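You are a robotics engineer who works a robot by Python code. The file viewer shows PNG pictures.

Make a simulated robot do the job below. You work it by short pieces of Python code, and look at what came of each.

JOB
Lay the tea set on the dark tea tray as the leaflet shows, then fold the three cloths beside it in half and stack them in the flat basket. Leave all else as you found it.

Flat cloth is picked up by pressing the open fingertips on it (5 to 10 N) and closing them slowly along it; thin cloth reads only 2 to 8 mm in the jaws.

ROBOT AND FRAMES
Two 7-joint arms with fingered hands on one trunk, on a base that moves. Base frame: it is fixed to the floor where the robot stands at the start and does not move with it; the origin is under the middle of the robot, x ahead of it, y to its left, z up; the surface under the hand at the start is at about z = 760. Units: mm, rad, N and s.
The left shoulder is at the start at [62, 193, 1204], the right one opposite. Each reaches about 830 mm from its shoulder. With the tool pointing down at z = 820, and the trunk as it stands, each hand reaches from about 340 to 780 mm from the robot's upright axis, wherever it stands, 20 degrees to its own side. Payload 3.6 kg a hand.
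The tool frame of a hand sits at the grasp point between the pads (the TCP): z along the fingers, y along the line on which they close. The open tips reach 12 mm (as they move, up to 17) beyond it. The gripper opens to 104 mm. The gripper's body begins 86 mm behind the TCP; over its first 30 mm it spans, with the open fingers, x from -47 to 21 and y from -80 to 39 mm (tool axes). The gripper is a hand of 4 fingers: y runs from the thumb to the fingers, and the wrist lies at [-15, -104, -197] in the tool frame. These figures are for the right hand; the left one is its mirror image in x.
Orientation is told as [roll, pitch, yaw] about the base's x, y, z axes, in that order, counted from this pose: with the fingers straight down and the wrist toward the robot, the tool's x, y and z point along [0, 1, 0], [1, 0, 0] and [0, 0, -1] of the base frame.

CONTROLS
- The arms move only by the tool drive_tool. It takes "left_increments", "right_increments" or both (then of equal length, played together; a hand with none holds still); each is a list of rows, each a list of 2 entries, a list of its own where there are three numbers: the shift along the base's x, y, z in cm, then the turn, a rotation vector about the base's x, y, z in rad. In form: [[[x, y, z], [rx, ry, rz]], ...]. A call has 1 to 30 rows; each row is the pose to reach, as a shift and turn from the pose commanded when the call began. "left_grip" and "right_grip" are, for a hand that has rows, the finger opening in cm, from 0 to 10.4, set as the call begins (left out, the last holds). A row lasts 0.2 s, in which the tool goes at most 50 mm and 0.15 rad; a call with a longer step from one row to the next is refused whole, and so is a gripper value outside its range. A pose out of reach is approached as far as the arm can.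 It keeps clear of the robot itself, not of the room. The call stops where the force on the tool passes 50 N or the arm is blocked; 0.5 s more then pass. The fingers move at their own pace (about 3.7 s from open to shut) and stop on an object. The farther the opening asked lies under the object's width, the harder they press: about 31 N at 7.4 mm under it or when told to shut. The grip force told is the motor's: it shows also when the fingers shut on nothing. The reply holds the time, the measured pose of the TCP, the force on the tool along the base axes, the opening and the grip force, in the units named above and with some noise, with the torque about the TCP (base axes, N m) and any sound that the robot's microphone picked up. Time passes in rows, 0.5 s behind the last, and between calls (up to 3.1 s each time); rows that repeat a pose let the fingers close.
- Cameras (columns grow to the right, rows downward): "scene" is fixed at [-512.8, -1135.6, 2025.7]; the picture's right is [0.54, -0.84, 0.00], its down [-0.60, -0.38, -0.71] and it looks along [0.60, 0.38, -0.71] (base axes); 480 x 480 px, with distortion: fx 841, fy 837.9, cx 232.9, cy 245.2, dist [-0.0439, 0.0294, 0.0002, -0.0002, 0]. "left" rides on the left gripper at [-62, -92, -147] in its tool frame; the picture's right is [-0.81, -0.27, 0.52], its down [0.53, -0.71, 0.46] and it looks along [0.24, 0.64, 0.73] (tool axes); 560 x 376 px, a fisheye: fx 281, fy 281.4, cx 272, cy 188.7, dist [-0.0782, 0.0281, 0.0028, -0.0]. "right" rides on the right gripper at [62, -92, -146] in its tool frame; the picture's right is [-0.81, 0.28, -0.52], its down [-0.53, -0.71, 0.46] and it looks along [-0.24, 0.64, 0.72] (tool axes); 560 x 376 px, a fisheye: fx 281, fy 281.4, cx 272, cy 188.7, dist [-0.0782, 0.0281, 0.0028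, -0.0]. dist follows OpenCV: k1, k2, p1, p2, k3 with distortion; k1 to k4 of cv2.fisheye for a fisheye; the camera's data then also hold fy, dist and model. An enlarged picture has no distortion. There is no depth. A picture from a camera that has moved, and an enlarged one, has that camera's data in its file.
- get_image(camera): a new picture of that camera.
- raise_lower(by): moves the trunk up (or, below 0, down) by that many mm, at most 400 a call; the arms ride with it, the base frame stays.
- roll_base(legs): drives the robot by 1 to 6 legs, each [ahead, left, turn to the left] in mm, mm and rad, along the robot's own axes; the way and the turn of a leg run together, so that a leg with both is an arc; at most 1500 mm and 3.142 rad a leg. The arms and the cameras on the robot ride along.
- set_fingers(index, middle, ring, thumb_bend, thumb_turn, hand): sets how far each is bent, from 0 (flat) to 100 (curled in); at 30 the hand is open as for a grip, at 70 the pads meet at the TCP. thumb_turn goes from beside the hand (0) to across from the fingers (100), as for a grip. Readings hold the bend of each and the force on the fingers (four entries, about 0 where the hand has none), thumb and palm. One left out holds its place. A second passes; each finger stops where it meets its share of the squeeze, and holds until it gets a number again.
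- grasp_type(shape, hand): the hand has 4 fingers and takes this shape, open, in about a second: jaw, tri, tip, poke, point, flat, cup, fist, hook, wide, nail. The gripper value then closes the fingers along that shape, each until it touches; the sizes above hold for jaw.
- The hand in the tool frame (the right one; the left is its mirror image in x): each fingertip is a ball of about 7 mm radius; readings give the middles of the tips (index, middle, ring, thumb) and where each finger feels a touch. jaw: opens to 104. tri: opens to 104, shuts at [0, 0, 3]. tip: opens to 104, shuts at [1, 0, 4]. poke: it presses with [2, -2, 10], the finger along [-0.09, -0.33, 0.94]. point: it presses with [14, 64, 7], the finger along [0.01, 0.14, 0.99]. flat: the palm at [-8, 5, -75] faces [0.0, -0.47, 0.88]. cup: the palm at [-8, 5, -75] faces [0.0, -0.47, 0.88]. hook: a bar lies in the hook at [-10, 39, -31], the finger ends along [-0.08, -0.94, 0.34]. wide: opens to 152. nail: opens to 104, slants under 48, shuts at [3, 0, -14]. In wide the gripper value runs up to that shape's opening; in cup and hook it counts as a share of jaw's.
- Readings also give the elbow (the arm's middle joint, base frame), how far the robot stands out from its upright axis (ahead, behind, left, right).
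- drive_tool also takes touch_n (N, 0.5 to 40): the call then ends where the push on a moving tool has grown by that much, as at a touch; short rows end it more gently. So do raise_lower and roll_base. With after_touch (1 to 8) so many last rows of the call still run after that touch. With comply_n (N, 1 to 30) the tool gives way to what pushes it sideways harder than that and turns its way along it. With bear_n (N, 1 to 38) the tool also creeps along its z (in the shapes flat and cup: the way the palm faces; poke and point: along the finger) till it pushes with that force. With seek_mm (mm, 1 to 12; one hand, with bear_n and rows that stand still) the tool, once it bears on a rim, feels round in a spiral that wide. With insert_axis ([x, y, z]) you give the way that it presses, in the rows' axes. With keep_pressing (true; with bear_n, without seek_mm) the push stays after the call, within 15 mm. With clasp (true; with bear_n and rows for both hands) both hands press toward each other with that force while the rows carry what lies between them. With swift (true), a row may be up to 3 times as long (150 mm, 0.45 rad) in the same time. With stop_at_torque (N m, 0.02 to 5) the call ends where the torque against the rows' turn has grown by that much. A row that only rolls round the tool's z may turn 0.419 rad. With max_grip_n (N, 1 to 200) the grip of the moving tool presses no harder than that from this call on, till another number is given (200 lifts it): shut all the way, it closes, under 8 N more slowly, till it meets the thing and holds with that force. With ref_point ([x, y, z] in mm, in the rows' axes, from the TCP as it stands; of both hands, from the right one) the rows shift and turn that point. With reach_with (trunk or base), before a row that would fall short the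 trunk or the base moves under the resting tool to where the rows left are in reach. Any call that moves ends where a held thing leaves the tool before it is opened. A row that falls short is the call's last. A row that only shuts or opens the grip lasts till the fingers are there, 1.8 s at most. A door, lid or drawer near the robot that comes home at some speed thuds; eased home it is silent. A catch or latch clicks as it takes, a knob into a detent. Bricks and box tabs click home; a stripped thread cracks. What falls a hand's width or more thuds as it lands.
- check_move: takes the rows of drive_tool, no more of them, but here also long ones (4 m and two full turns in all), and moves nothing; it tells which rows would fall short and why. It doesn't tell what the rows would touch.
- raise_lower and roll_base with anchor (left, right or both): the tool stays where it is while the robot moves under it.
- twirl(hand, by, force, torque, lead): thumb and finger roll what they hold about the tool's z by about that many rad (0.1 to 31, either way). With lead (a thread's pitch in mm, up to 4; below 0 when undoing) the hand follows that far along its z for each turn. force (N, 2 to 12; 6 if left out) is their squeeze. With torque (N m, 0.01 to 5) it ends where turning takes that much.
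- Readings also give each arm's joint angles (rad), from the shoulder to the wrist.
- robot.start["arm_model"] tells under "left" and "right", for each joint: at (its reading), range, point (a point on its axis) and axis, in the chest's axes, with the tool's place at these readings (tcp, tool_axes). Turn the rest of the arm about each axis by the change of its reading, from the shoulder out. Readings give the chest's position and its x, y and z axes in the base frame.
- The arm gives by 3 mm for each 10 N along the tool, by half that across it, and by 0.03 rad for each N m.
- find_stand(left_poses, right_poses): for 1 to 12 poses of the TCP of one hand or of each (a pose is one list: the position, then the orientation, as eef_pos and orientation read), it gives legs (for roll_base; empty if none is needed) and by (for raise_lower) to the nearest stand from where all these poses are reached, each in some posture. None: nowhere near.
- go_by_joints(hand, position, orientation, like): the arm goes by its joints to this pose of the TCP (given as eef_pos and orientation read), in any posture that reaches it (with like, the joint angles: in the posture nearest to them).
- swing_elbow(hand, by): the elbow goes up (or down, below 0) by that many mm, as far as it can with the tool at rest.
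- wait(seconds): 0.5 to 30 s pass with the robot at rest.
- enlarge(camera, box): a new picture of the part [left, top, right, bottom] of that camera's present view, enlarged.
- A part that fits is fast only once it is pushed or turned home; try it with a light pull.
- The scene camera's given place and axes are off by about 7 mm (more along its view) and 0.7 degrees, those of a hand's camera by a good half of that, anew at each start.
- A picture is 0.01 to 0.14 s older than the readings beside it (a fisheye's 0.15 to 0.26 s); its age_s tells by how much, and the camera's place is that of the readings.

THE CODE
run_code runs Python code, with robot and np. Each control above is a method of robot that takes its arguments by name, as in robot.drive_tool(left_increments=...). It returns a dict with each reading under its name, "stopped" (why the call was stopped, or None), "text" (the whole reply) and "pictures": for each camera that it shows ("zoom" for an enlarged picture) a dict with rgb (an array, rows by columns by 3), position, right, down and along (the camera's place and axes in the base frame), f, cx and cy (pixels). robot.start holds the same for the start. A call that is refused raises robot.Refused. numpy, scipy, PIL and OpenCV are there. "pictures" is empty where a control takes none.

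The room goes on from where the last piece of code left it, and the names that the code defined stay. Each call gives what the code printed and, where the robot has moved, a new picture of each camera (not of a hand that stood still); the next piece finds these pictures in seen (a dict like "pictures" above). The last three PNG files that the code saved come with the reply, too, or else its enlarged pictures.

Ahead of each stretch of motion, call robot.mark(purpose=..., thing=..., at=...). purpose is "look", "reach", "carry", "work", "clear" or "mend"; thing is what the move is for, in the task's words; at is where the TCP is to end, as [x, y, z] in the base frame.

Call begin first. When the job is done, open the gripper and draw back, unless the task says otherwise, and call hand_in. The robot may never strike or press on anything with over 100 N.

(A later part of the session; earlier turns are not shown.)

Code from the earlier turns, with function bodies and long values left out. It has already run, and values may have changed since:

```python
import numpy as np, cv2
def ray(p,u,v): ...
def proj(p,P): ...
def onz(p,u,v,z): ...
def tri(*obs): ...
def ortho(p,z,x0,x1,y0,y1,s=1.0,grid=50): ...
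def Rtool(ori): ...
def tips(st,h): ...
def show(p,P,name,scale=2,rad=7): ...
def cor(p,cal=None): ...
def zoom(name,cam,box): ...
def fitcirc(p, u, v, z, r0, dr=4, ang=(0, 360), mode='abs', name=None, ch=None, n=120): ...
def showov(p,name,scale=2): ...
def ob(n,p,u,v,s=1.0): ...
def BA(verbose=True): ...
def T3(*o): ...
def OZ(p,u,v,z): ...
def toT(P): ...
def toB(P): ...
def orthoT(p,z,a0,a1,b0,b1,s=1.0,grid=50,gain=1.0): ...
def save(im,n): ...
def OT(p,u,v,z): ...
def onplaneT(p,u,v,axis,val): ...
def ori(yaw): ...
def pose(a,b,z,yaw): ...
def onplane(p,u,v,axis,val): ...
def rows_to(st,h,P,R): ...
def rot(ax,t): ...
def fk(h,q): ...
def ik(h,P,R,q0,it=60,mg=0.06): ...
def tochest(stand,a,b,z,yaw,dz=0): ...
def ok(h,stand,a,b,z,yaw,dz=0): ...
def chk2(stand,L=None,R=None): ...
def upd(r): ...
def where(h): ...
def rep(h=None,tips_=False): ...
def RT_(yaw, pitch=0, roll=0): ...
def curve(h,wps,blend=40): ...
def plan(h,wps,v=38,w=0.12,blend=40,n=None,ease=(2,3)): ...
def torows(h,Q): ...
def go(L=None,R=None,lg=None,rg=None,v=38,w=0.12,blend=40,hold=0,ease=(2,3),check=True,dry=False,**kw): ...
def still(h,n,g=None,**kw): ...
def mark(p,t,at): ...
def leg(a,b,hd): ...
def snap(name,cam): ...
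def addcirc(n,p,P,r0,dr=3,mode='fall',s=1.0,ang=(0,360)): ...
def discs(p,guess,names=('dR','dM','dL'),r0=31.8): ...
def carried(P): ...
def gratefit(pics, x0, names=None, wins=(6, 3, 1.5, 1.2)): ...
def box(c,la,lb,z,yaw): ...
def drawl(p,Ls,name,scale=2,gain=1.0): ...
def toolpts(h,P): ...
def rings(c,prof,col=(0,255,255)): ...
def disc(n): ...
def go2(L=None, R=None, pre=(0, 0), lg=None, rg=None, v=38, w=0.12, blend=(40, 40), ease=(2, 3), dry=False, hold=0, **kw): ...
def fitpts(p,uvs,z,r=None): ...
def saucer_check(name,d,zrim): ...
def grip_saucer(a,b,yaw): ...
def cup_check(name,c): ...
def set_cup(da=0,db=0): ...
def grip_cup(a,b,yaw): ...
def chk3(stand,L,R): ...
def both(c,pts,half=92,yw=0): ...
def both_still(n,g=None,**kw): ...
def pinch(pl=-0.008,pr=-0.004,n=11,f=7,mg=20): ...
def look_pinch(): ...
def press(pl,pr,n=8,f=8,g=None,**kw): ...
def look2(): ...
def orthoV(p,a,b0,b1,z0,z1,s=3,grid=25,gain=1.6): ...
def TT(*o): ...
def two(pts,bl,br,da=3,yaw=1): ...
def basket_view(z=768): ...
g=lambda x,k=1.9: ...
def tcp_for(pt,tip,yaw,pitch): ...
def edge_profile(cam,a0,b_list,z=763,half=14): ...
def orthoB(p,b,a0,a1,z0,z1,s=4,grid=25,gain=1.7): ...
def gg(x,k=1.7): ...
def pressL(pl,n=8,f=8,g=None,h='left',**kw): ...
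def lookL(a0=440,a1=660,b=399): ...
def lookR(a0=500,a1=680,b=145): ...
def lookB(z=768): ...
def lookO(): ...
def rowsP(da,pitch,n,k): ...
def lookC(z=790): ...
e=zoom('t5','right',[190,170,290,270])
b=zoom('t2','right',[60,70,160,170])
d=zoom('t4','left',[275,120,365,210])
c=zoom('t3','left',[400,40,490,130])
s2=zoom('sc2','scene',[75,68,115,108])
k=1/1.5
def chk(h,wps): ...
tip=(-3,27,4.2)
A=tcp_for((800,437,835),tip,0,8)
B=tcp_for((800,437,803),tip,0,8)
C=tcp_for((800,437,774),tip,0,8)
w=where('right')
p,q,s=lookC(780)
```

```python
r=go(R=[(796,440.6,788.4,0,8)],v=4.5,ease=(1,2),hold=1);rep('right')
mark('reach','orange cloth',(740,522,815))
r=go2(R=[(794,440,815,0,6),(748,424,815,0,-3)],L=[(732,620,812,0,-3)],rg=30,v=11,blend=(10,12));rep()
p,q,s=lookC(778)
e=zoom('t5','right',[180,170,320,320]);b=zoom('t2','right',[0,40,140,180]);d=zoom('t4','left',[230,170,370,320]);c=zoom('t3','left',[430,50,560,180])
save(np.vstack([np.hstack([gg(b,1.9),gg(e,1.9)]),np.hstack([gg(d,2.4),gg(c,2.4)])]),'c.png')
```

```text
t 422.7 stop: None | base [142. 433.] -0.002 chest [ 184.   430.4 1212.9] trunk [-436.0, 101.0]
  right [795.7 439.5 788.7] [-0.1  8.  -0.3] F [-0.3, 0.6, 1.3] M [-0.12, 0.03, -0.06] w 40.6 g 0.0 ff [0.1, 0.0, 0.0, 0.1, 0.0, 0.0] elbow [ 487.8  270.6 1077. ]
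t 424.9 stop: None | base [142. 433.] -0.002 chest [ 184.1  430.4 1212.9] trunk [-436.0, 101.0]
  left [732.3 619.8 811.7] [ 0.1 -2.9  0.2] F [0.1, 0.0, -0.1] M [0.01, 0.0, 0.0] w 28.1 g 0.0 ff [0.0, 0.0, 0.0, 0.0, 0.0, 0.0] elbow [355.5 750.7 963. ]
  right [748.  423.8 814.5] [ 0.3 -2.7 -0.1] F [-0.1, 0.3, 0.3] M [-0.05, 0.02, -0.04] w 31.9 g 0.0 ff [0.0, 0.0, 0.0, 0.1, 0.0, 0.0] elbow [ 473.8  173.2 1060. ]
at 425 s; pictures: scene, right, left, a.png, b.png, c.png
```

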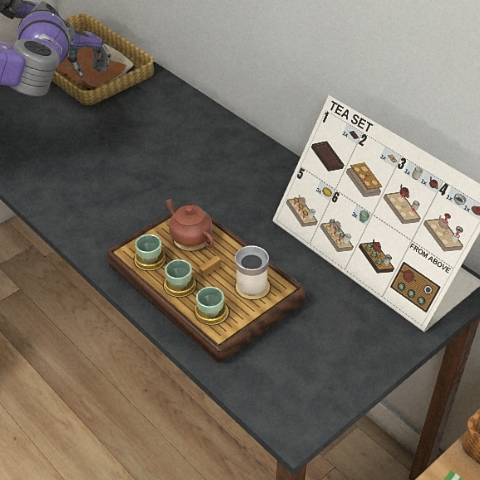

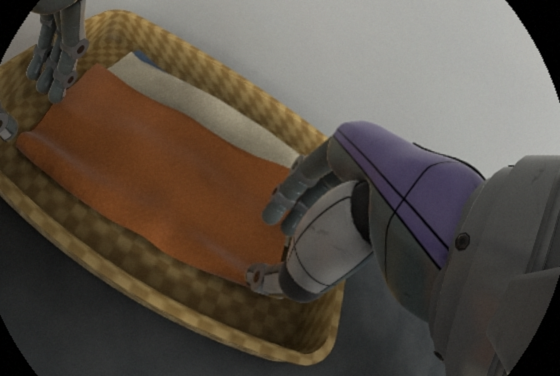

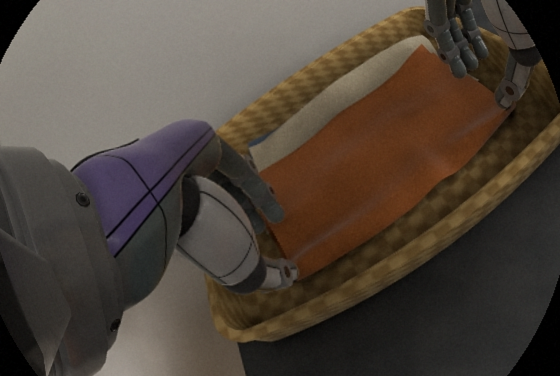

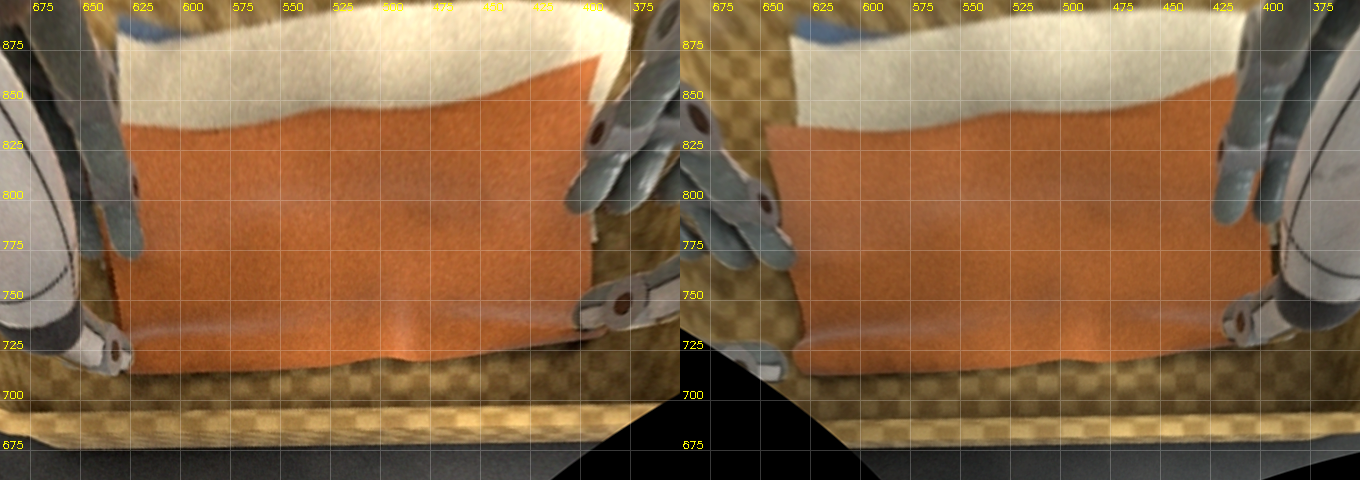

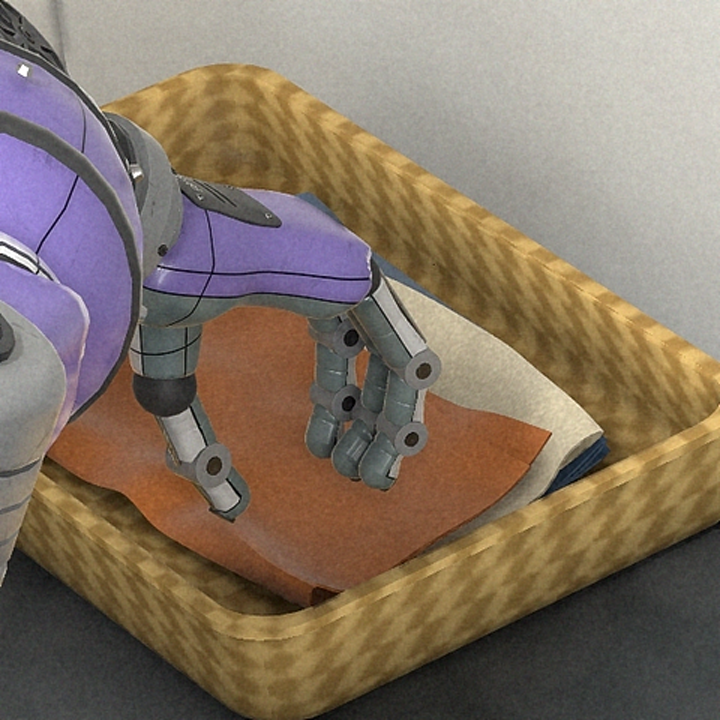

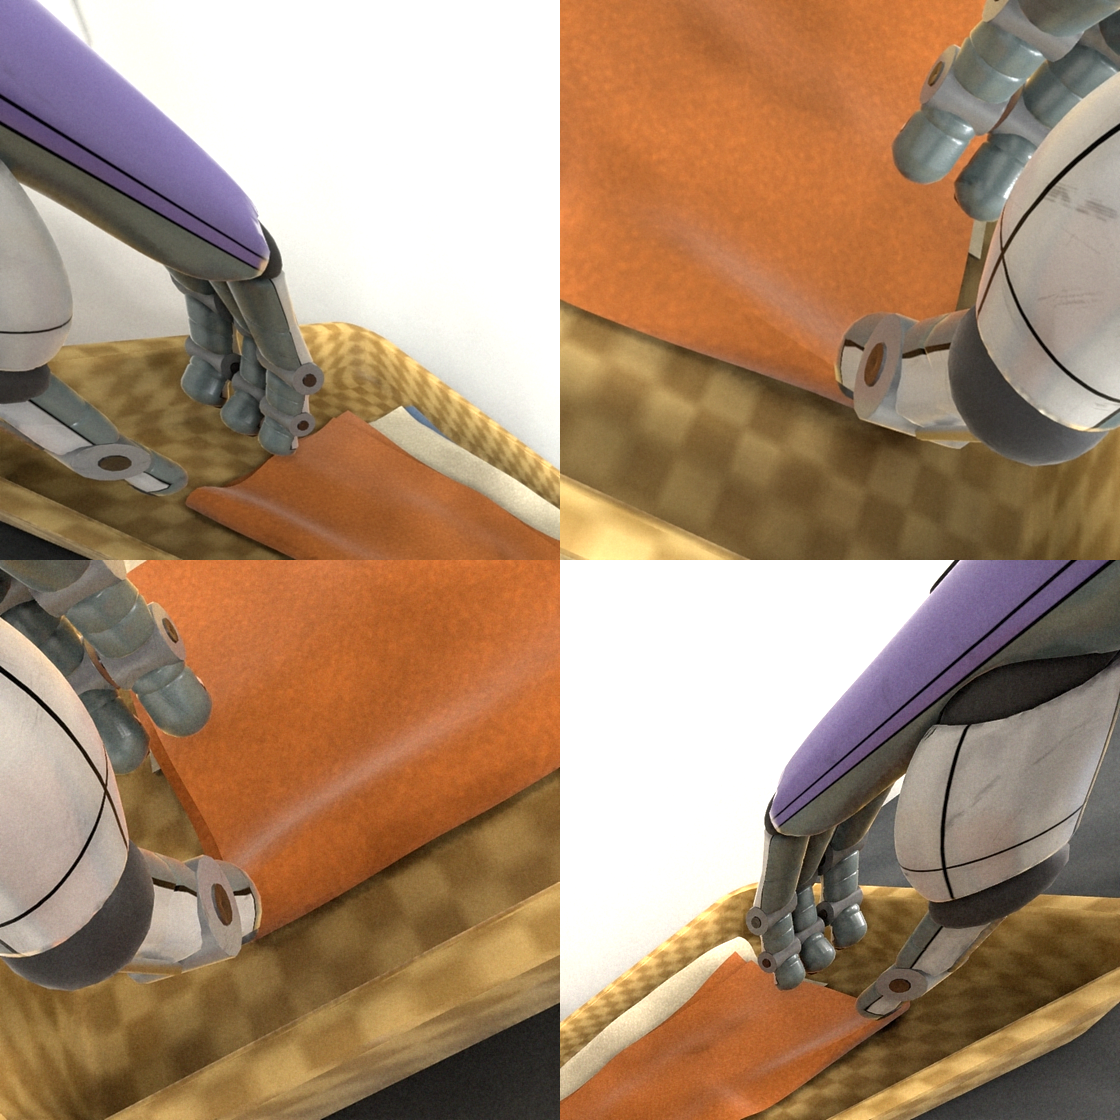

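```python
mark('reach','orange cloth',(735,512,779))
r=go(L=[(730,611,800,0,-2),(731,611,785,0,-2)],R=[(737,413,802,0,-2),(738,413,786,0,-2)],lg=28,rg=25,v=6,blend=6,ease=(1,2));rep()
r=go(L=[(731,611,776.5,0,-2)],R=[(738,413,777.5,0,-2)],v=2.5,ease=(1,1),touch_n=2.5);rep(tips_=True)
def lookD():
    p=snap('lfull','left');q=snap('rfull','right');s=zoom('sc','scene',[70,50,130,110])
    e=zoom('t5','right',[180,170,320,320]);b=zoom('t2','right',[0,40,140,180]);d=zoom('t4','left',[230,170,370,320]);c=zoom('t3','left',[430,50,560,180])
    save(np.vstack([np.hstack([gg(b,1.9),gg(e,1.9)]),np.hstack([gg(d,2.4),gg(c,2.4)])]),'c.png');save(cv2.resize(gg(s,1.6),(640,640),interpolation=cv2.INTER_CUBIC),'b.png');return p,q,s
p,q,s=lookD()
```

```text
t 426.7 stop: None | base [142. 433.] -0.002 chest [ 184.1  430.5 1212.9] trunk [-436.0, 101.0]
  left [730.4 611.4 785.1] [-0.1 -2.  -0.3] F [0.1, -0.2, 0.0] M [0.04, 0.01, 0.02] w 26.7 g 0.0 ff [0.0, 0.0, 0.0, 0.0, 0.1, 0.0] elbow [354.1 741.  958. ]
  right [738.3 413.9 786.1] [-0.1 -2.4  0.1] F [-0.4, 0.3, 0.6] M [-0.05, 0.0, -0.03] w 23.5 g 0.1 ff [0.0, 0.0, 0.1, 0.0, 0.0, 0.0] elbow [ 464.7  168.5 1047. ]
t 428.1 stop: stopped in row 4 (left hand): the force on the tool changed by as much as was asked; the commanded pose now lies on the row's line, as far along as the tool got | base [142. 433.] -0.002 chest [ 183.9  430.5 1212.9] trunk [-436.0, 101.0]
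  left [731.  610.4 779.7] [-0.2 -2.   0.2] F [-0.8, 0.1, 0.1] M [-0.02, -0.13, 0.03] w 27.0 g 0.1 ff [0.0, 0.1, 0.0, 0.1, 0.0, 0.0] elbow [353.7 738.8 956. ]
   tips [[-6.2, 20.5, 4.2], [10.7, 20.5, 4.2], [27.1, 21.7, 0.4], [-0.8, -21.9, 2.9]] q [0.901, 0.422, -0.539, 1.504, 0.271, -1.107, 0.513]
  right [738.  413.1 780.3] [-0.1 -1.7  0.1] F [-0.2, 0.5, 1.4] M [-0.08, -0.01, -0.04] w 23.5 g 0.0 ff [0.0, 0.0, 0.1, 0.0, 0.0, 0.0] elbow [ 464.2  170.4 1045.1]
   tips [[6.3, 20.4, 3.3], [-11.2, 20.2, 4.0], [-27.7, 20.2, 0.3], [-1.3, -20.1, 3.6]] q [1.447, 0.314, -1.47, 1.326, 0.415, -1.087, 1.265]
at 428 s; pictures: scene, right, left, c.png, b.png
```

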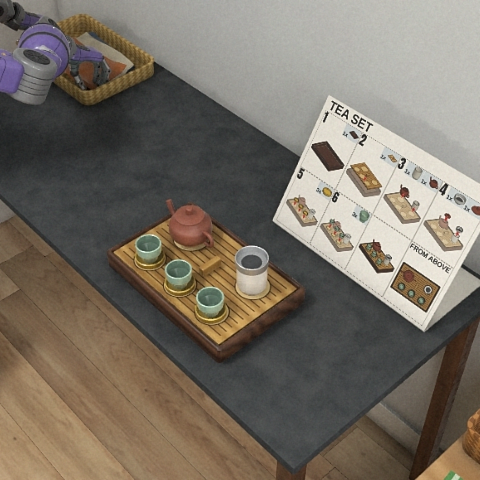

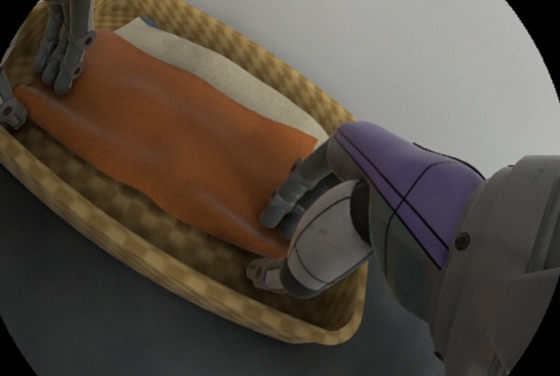

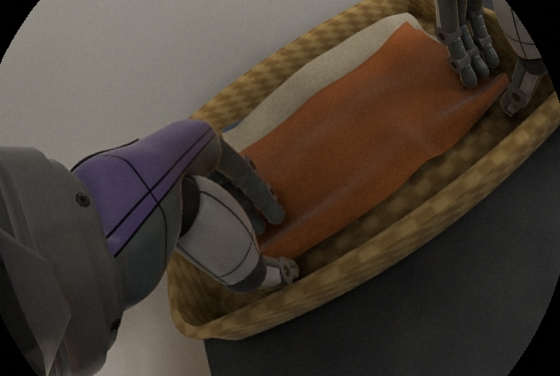

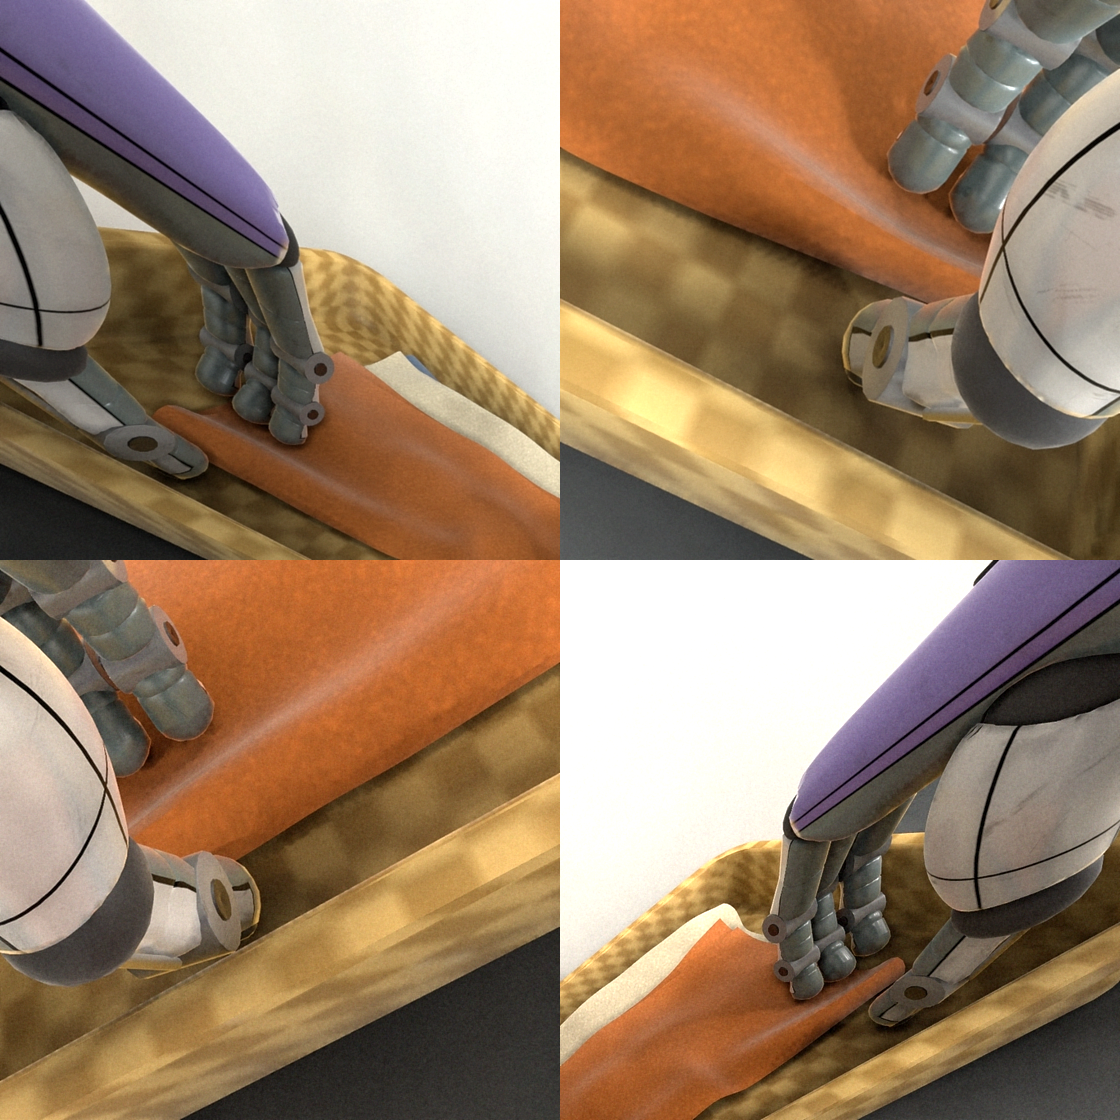

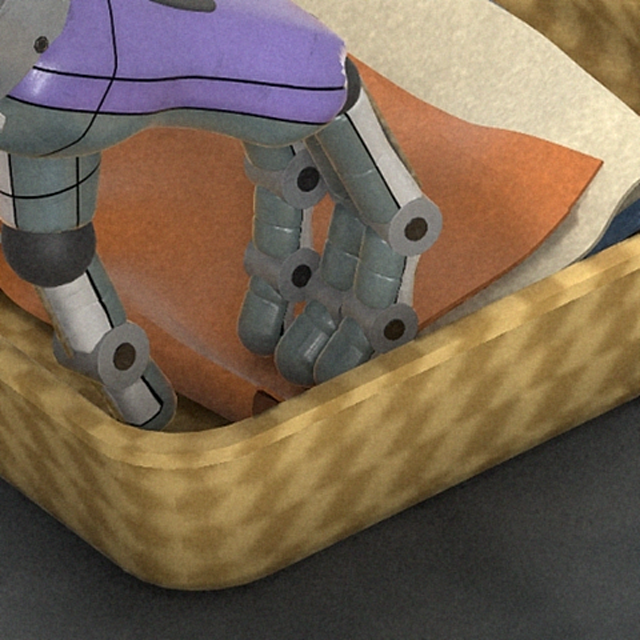

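```python
mark('work','orange cloth',(735,512,779))
r=upd(robot.drive_tool(left_increments=rowsP(0,-0.01,8,4),right_increments=rowsP(2,-0.01,8,4),left_grip=0,right_grip=0,bear_n=3));rep(None,True)
p,q,s=lookD()
```

```text
t 430.1 stop: None | base [142. 433.] -0.002 chest [ 183.5  430.5 1212.9] trunk [-436.0, 101.0]
  left [731.  611.1 780.5] [-0.2 -2.8  0.2] F [-1.1, -0.4, 3.7] M [0.01, -0.04, 0.02] w 0.0 g 31.0 ff [0.1, 0.0, 0.0, 0.0, 0.0, 0.0] elbow [351.5 739.2 955. ]
   tips [[-5.5, 2.9, 4.4], [12.1, -0.8, 2.1], [27.6, 0.7, 0.0], [-0.5, -8.6, 3.4]] q [0.892, 0.426, -0.538, 1.513, 0.26, -1.094, 0.518]
  right [739.  413.2 781.5] [ 0.  -2.4  0.2] F [-0.5, 1.5, 3.2] M [-0.02, -0.01, -0.01] w 0.0 g 31.5 ff [0.0, 0.0, 0.0, 0.0, 0.0, 0.0] elbow [ 463.5  169.2 1044. ]
   tips [[7.8, 3.0, 4.0], [-11.4, 0.6, 3.0], [-27.8, -0.4, -0.4], [-0.3, -5.2, 3.0]] q [1.443, 0.318, -1.468, 1.332, 0.4, -1.084, 1.274]
at 431 s; pictures: scene, right, left, c.png, b.png
```

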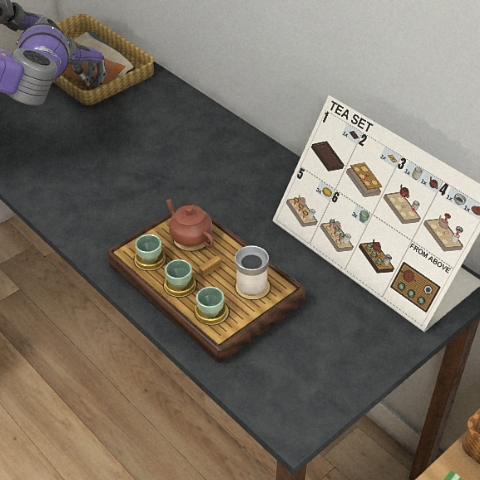

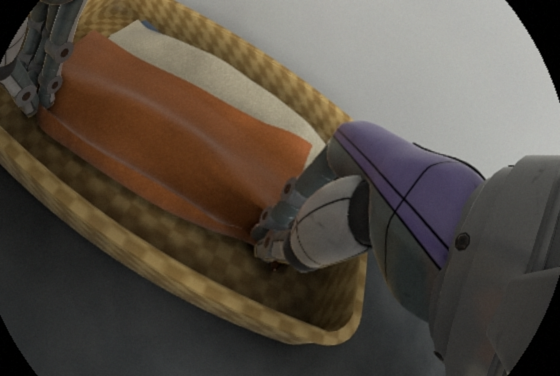

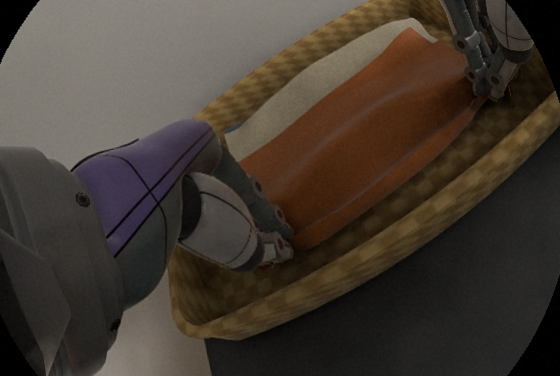

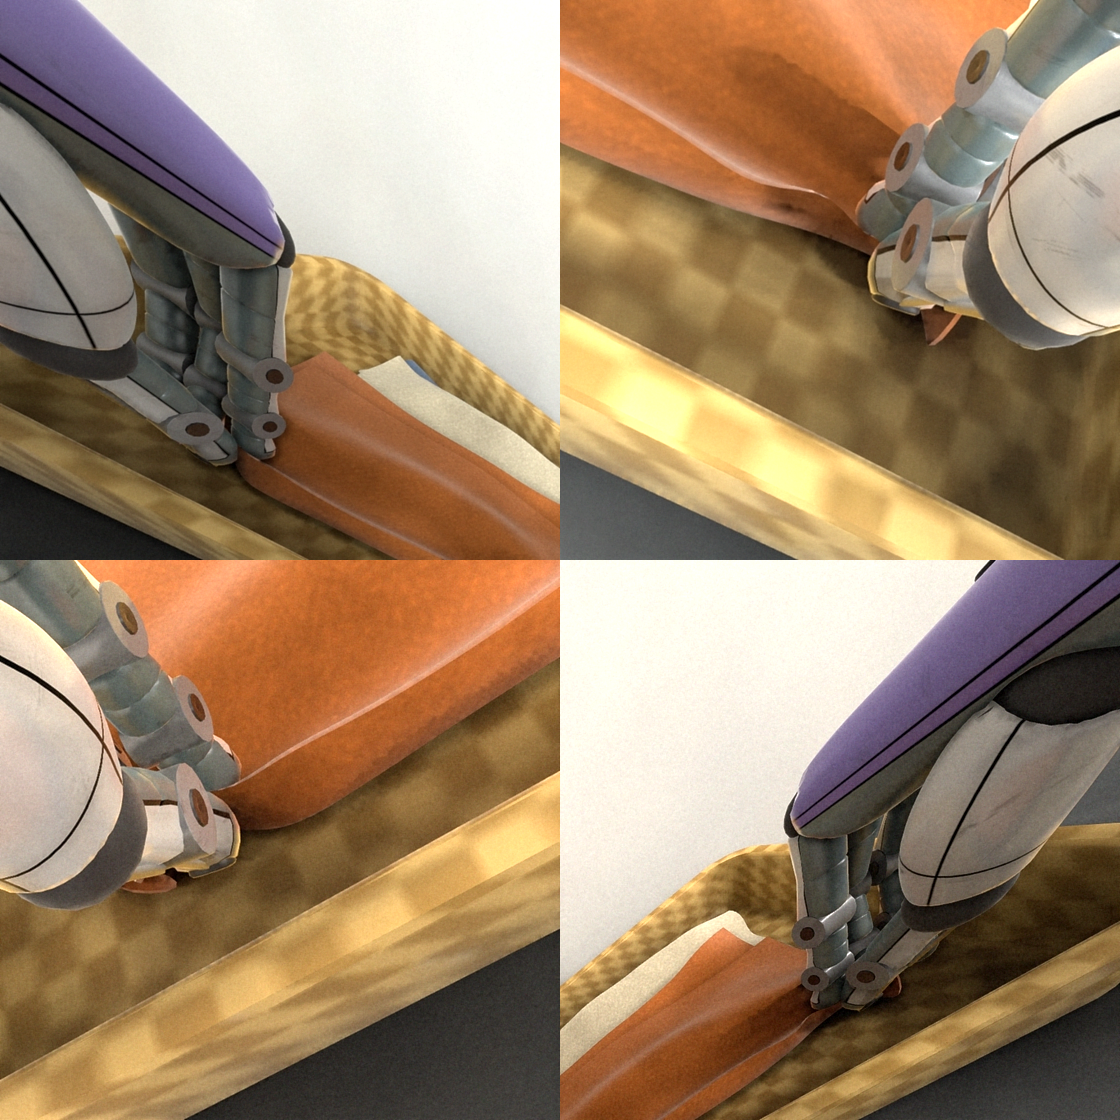

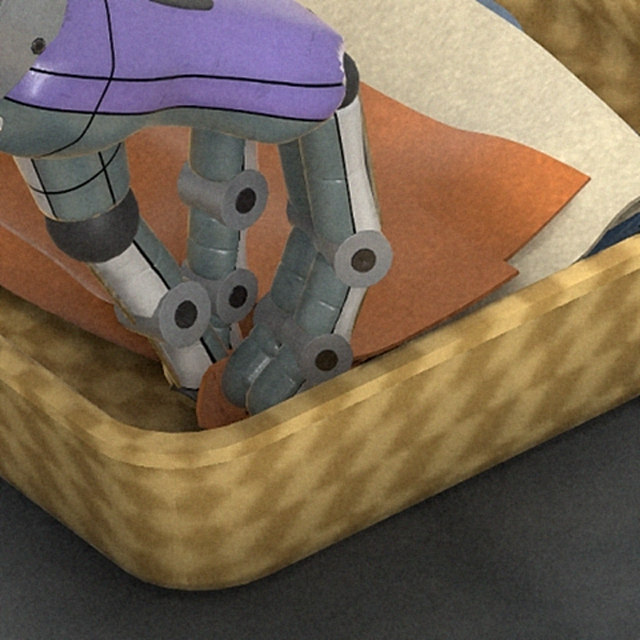

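```python
mark('carry','orange cloth',(755,512,820))
r=go(L=[(735,611.5,795,0,-4),(750,612,822,0,-7)],R=[(743,413,796,0,-4),(758,412.5,822,0,-7)],v=7,blend=8,hold=1);rep(tips_=True)
p,q,s=lookD()
```

```text
t 433.0 stop: None | base [142. 433.] -0.002 chest [ 184.1  430.5 1212.9] trunk [-436.0, 101.0]
  left [750.3 611.5 820.4] [ 0.4 -6.8 -0.1] F [-0.2, -0.2, -0.4] M [0.02, -0.05, 0.01] w 0.0 g 31.2 ff [0.0, 0.0, 0.1, 0.0, 0.0, 0.1] elbow [361.4 741.  962. ]
   tips [[-7.0, 4.1, 4.9], [12.1, -0.8, 2.1], [27.6, 0.7, 0.0], [-0.8, -6.3, 2.4]] q [0.934, 0.431, -0.522, 1.564, 0.243, -1.122, 0.515]
  right [758.9 412.  820.9] [ 0.  -6.6  0.2] F [-0.1, 0.2, 0.3] M [-0.02, 0.03, 0.0] w 0.0 g 30.9 ff [0.0, 0.1, 0.1, 0.0, 0.0, 0.0] elbow [ 469.2  163.6 1056. ]
   tips [[7.2, 4.8, 4.7], [-12.2, 2.0, 3.8], [-27.8, -0.4, -0.4], [-0.1, -3.2, 3.0]] q [1.484, 0.337, -1.436, 1.384, 0.368, -1.117, 1.269]
at 433 s; pictures: scene, right, left, c.png, b.png
```

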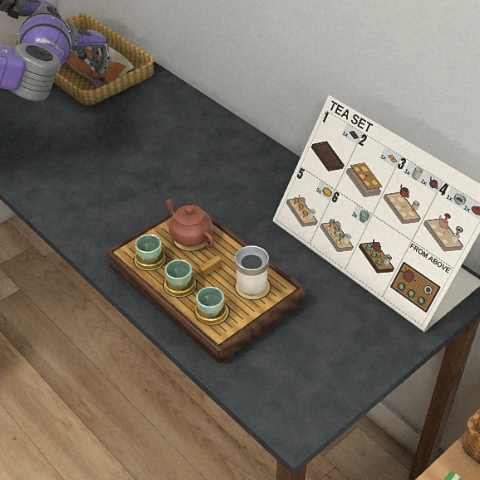

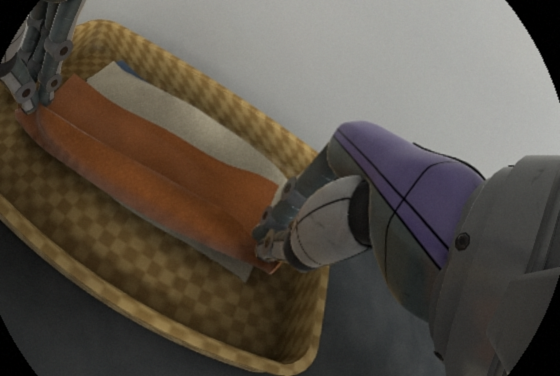

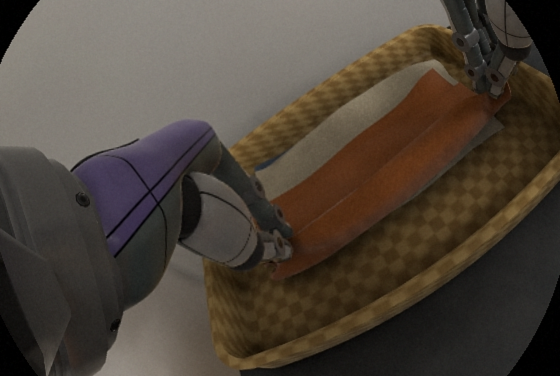

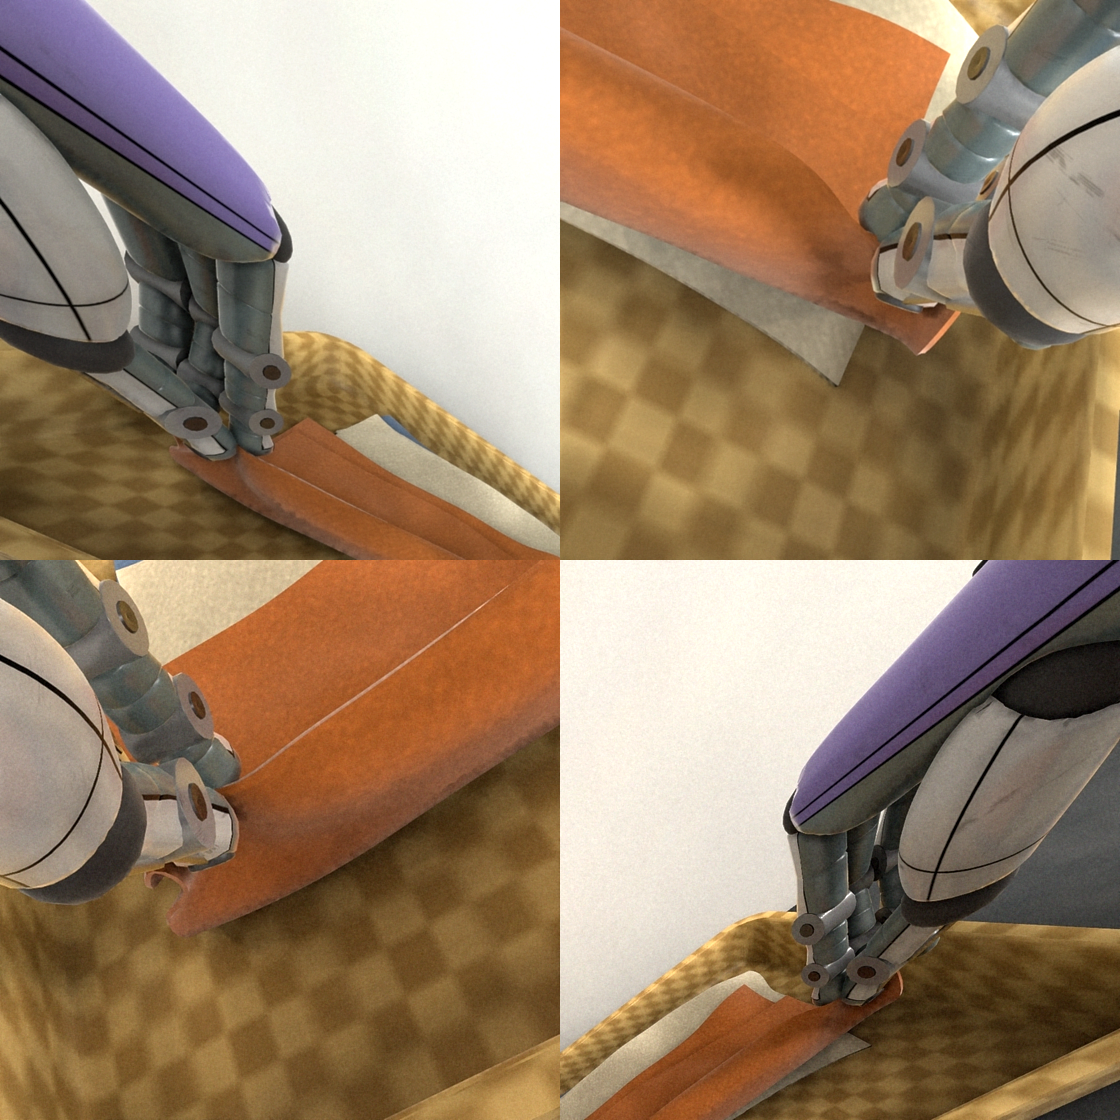

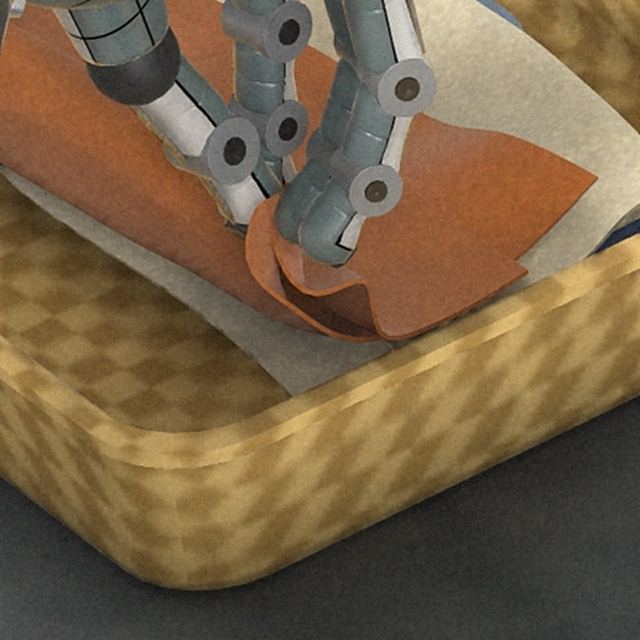

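```python
mark('carry','orange cloth',(862,513,955))
Lw=[(805,615,895,0,-16),(825,617,948,1,-22),(868,617,955,2,-25)];Rw=[(812,410,895,0,-12),(828,409,950,1,-16),(858,409,957,2,-18)]
r=go2(L=Lw,R=Rw,v=14,blend=([25,15],[25,15]),ease=(2,4),hold=2);rep()
p=snap('lfull','left');q=snap('rfull','right');s=zoom('sc','scene',[60,0,160,100])
b=zoom('t2','right',[0,50,160,210]);c=zoom('t3','left',[420,70,560,230]);d=zoom('t4','left',[250,200,390,340]);e=zoom('t5','right',[160,200,300,340])
save(np.vstack([np.hstack([gg(b,1.9),gg(c,2.3)]),np.hstack([gg(d,2.3),gg(e,1.9)])]),'a.png');save(cv2.resize(gg(s,1.6),(720,720),interpolation=cv2.INTER_CUBIC),'b.png')
```

```text
t 437.0 stop: None | base [142. 433.] -0.002 chest [ 184.   430.5 1213.2] trunk [-436.0, 101.0]
  left [867.8 616.7 955.1] [ -0.2 -25.    1.8] F [-0.4, -1.3, -0.7] M [0.01, -0.05, 0.03] w 0.0 g 30.4 ff [0.1, 0.0, 0.0, 0.0, 0.1, 0.1] elbow [ 426.7  715.8 1008. ]
  right [857.9 409.2 956.8] [ -0.1 -18.4   1.7] F [0.0, 1.6, 0.3] M [-0.05, 0.01, -0.04] w 0.0 g 31.4 ff [0.0, 0.0, 0.1, 0.0, 0.0, 0.0] elbow [ 497.8  179.9 1117. ]
at 438 s; pictures: scene, right, left, a.png, b.png
```

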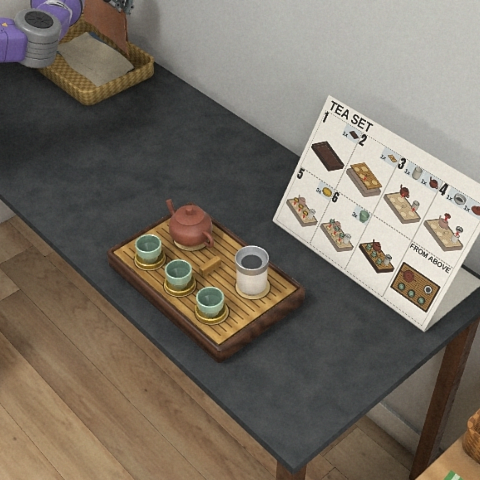

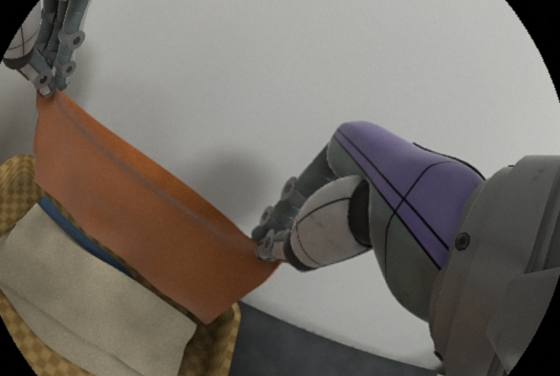

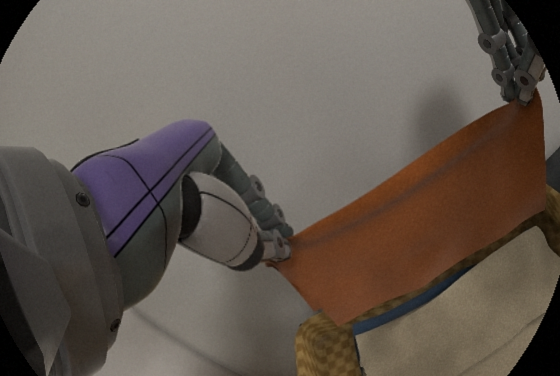

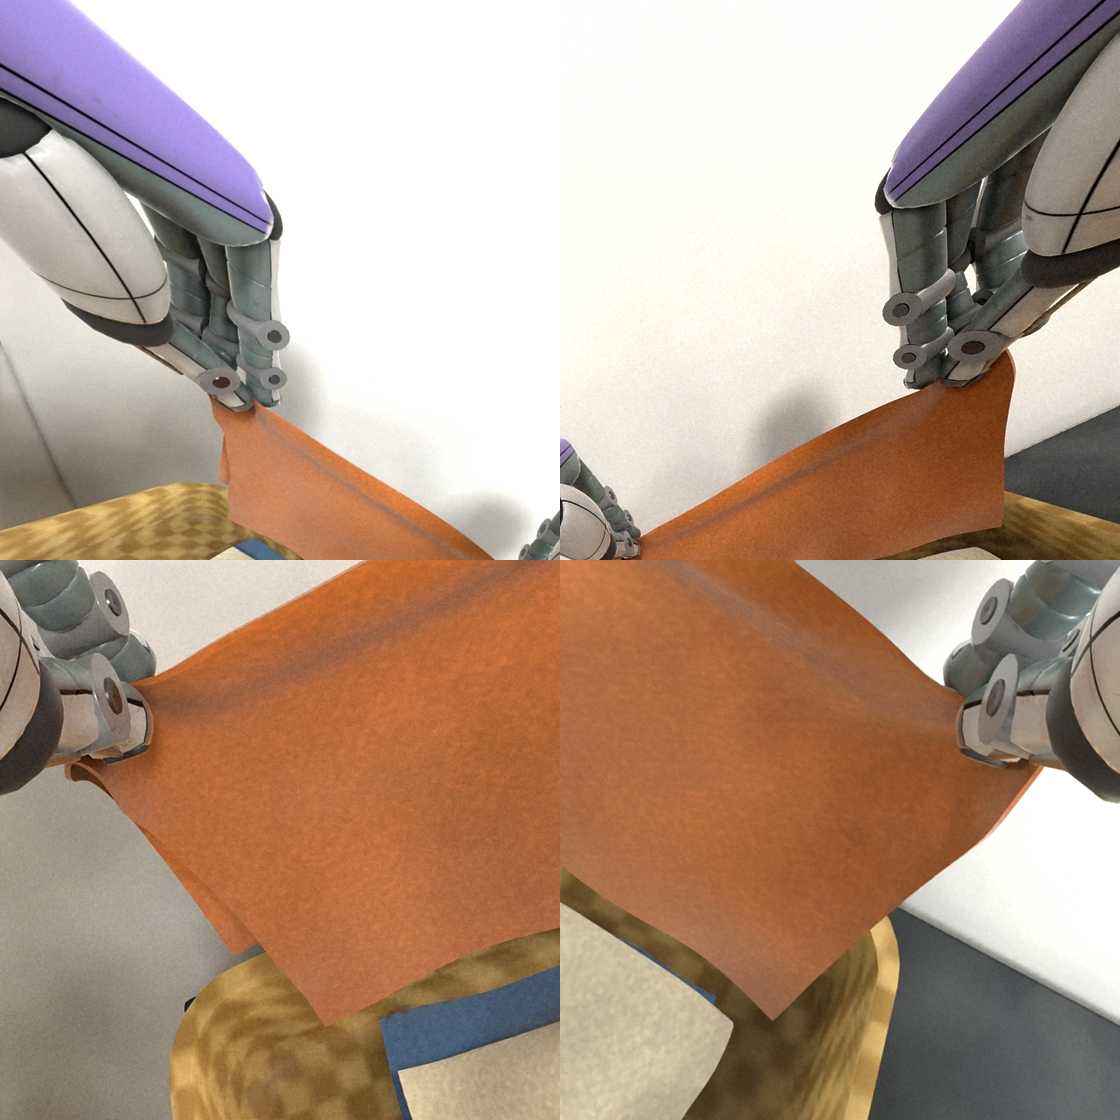

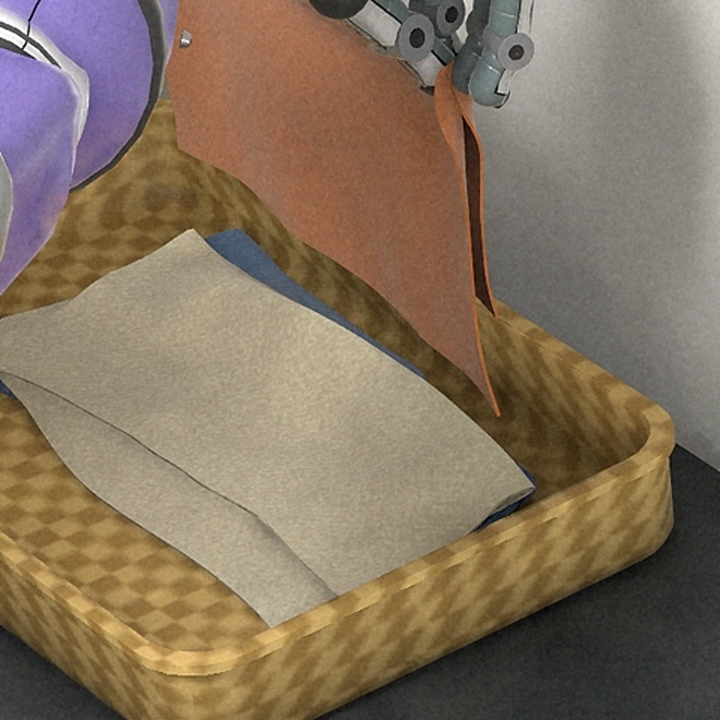

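```python
k=1/1.5
print('NL',TT((b,229,519),(d,325,465),(s,178*k,150*k)))
print('NR',TT((c,443,528),(e,213,461),(s,500*k,416*k)))
print('FL',TT((b,222,482),(d,231,394)))
for z in (850,858,866): print('FR',z,OT(s,496*k,317*k,z))
print('cream fold L',TT((b,234,548),(d,399,510),(s,192*k,229*k)),'R',TT((e,172,464),(s,535*k,490*k)))
for z in (812,820): print('mid edge',z,OT(s,385*k,300*k,z),OT(s,300*k,240*k,z),OT(q,140,270,z),OT(p,440,280,z))
print('cream near edge',OT(s,0,373*k,769),OT(s,90*k,490*k,768),OT(s,273*k,625*k,768))
print('cream crest mid',[OT(s,420*k,380*k,z) for z in(792,800)])
```

```text
NL (array([876.9, 636.9, 814.2]), [0.3, 1.1, 1.0])
NR (array([852.4, 388.8, 821.3]), [1.5, 0.3, 1.7])
FL (array([881.2, 646.1, 848.8]), [0.3, 0.3])
FR 850 [867.8 405.9 850. ]
FR 858 [860.7 394.8 858. ]
FR 866 [853.5 383.7 866. ]
cream fold L (array([873.6, 628.2, 784.8]), [1.2, 0.8, 0.5]) R (array([865.8, 389.4, 784.5]), [0.5, 0.5])
mid edge 812 [877.3 496.5 812. ] [877.8 553.7 812. ] [875.3 474.5 812. ] [870.1 522.5 812. ]
mid edge 820 [870.3 485.1 820. ] [870.8 541.9 820. ] [870.6 474.3 820. ] [865.  523.5 820. ]
cream near edge [772.2 613.  769. ] [754.1 522.6 768. ] [755.3 402.8 768. ]
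cream crest mid [array([871.8, 469.4, 792. ]), array([865. , 458.4, 800. ])]
at 438 s; pictures: none, as the robot has not moved
```

```python
mark('work','orange cloth',(842,513,902))
Lw=[(870,616.5,921,2,-25),(841,616.5,901,1,-25)];Rw=[(873,409.5,935,2,-24),(873,409.5,922,2,-24),(844,409.5,902,1,-24)]
r=go2(L=Lw,R=Rw,v=9,blend=(6,[8,6]),ease=(2,2),hold=1);rep()
def lookE(z=790):
    p=snap('lfull','left');q=snap('rfull','right');s=zoom('sc','scene',[60,0,160,100])
    save(np.hstack([orthoT(p,z,700,920,350,690,2,25,2.),orthoT(q,z,700,920,350,690,2,25,1.7)]),'a.png');save(cv2.resize(gg(s,1.6),(720,720),interpolation=cv2.INTER_CUBIC),'b.png');return p,q,s
p,q,s=lookE()
```

```text
t 440.5 stop: None | base [142. 433.] -0.002 chest [ 184.2  430.5 1212.6] trunk [-436.0, 101.0]
  left [841.1 617.1 900.5] [  0.2 -25.2   1. ] F [-0.5, -2.0, -0.4] M [0.07, -0.03, 0.1] w 0.0 g 30.9 ff [0.0, 0.0, 0.0, 0.1, 0.0, 0.0] elbow [394.8 725.5 980. ]
  right [843.9 409.3 902.1] [  0.1 -24.    1. ] F [0.1, 1.7, 0.2] M [-0.04, 0.01, -0.04] w 0.0 g 30.5 ff [0.0, 0.1, 0.1, 0.1, 0.0, 0.1] elbow [ 482.3  172.4 1078. ]
at 441 s; pictures: scene, right, left, a.png, b.png
```

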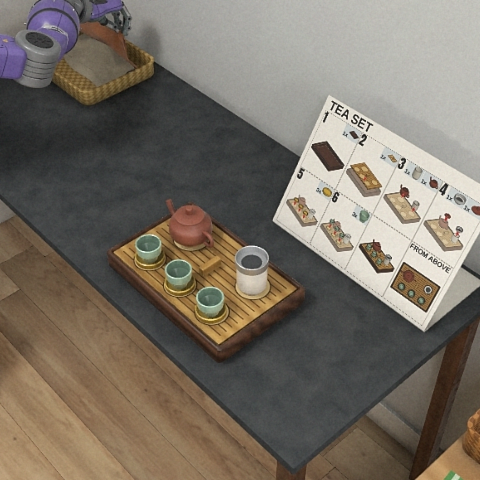

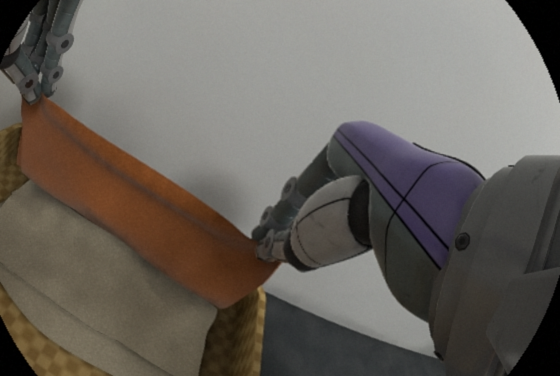

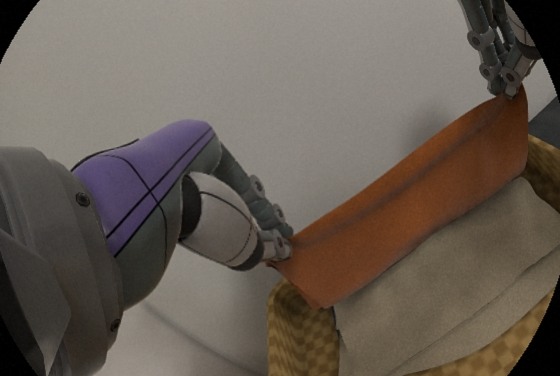

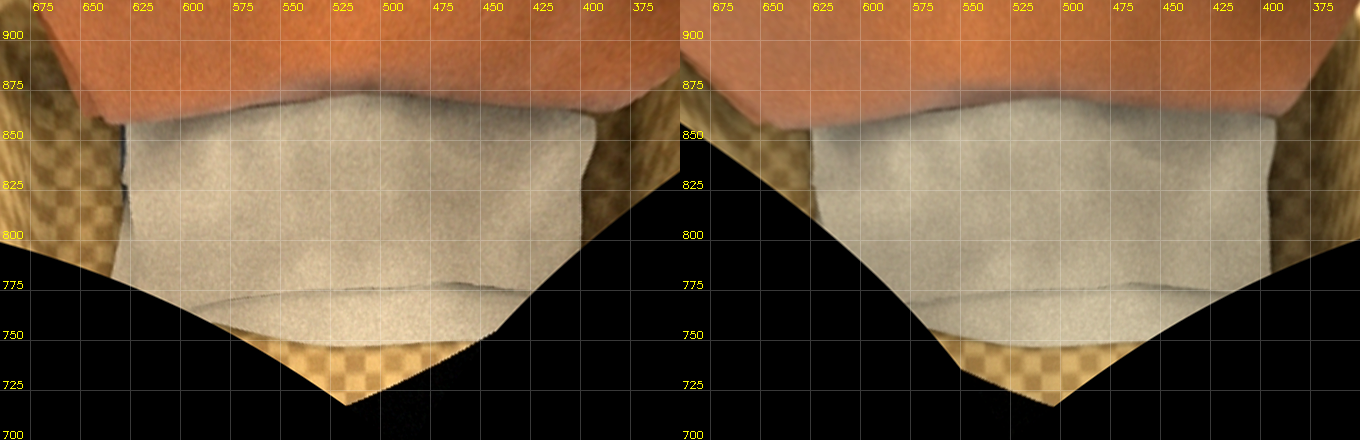

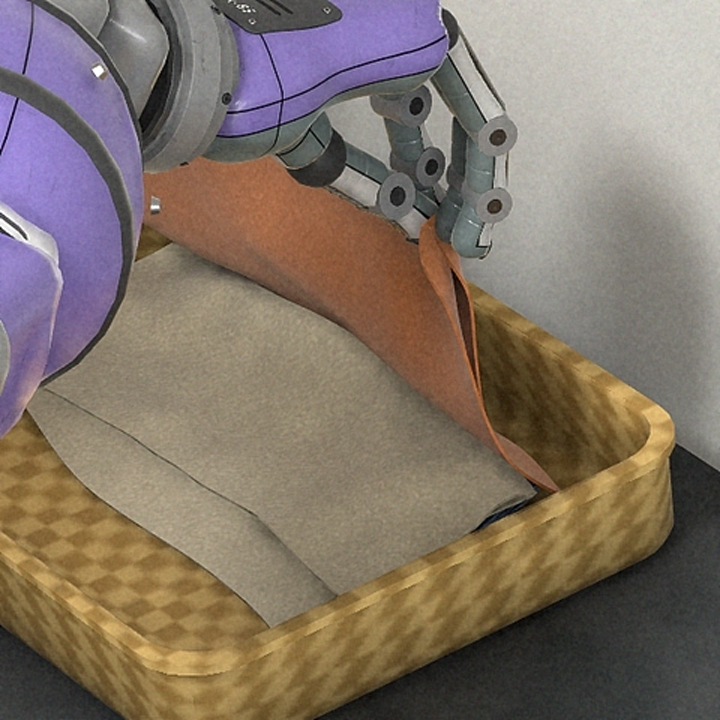

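```python
mark('work','orange cloth',(792,513,812))
Lw=[(869,616,898,1,-23),(865,616,882,1,-21),(792,616,812,1,-6)];Rw=[(875,409.5,898,1,-23),(871,409.5,880,1,-21),(792,409.5,810,1,-6)]
r=go2(L=Lw,R=Rw,v=10,blend=([4,8],[4,8]),ease=(2,3),hold=1);rep()
p,q,s=lookE()
b=zoom('t2','right',[10,20,140,150]);c=zoom('t3','left',[400,10,540,150]);save(np.hstack([gg(b,1.9),gg(c,2.3)]),'c.png')
```

```text
t 444.7 stop: None | base [142. 433.] -0.002 chest [ 184.2  430.4 1212.7] trunk [-436.0, 101.0]
  left [791.6 615.8 812.3] [-0.1 -6.1  1. ] F [-0.2, -0.8, -0.3] M [0.03, -0.05, 0.01] w 0.0 g 31.1 ff [0.1, 0.1, 0.0, 0.0, 0.1, 0.1] elbow [393.  720.8 976. ]
  right [792.  409.3 810.3] [ 0.  -6.2  1.1] F [0.1, 1.1, 0.3] M [-0.04, -0.02, -0.03] w 0.0 g 30.9 ff [0.0, 0.0, 0.0, 0.0, 0.1, 0.0] elbow [ 474.6  184.8 1057. ]
at 445 s; pictures: scene, right, left, a.png, b.png, c.png
```

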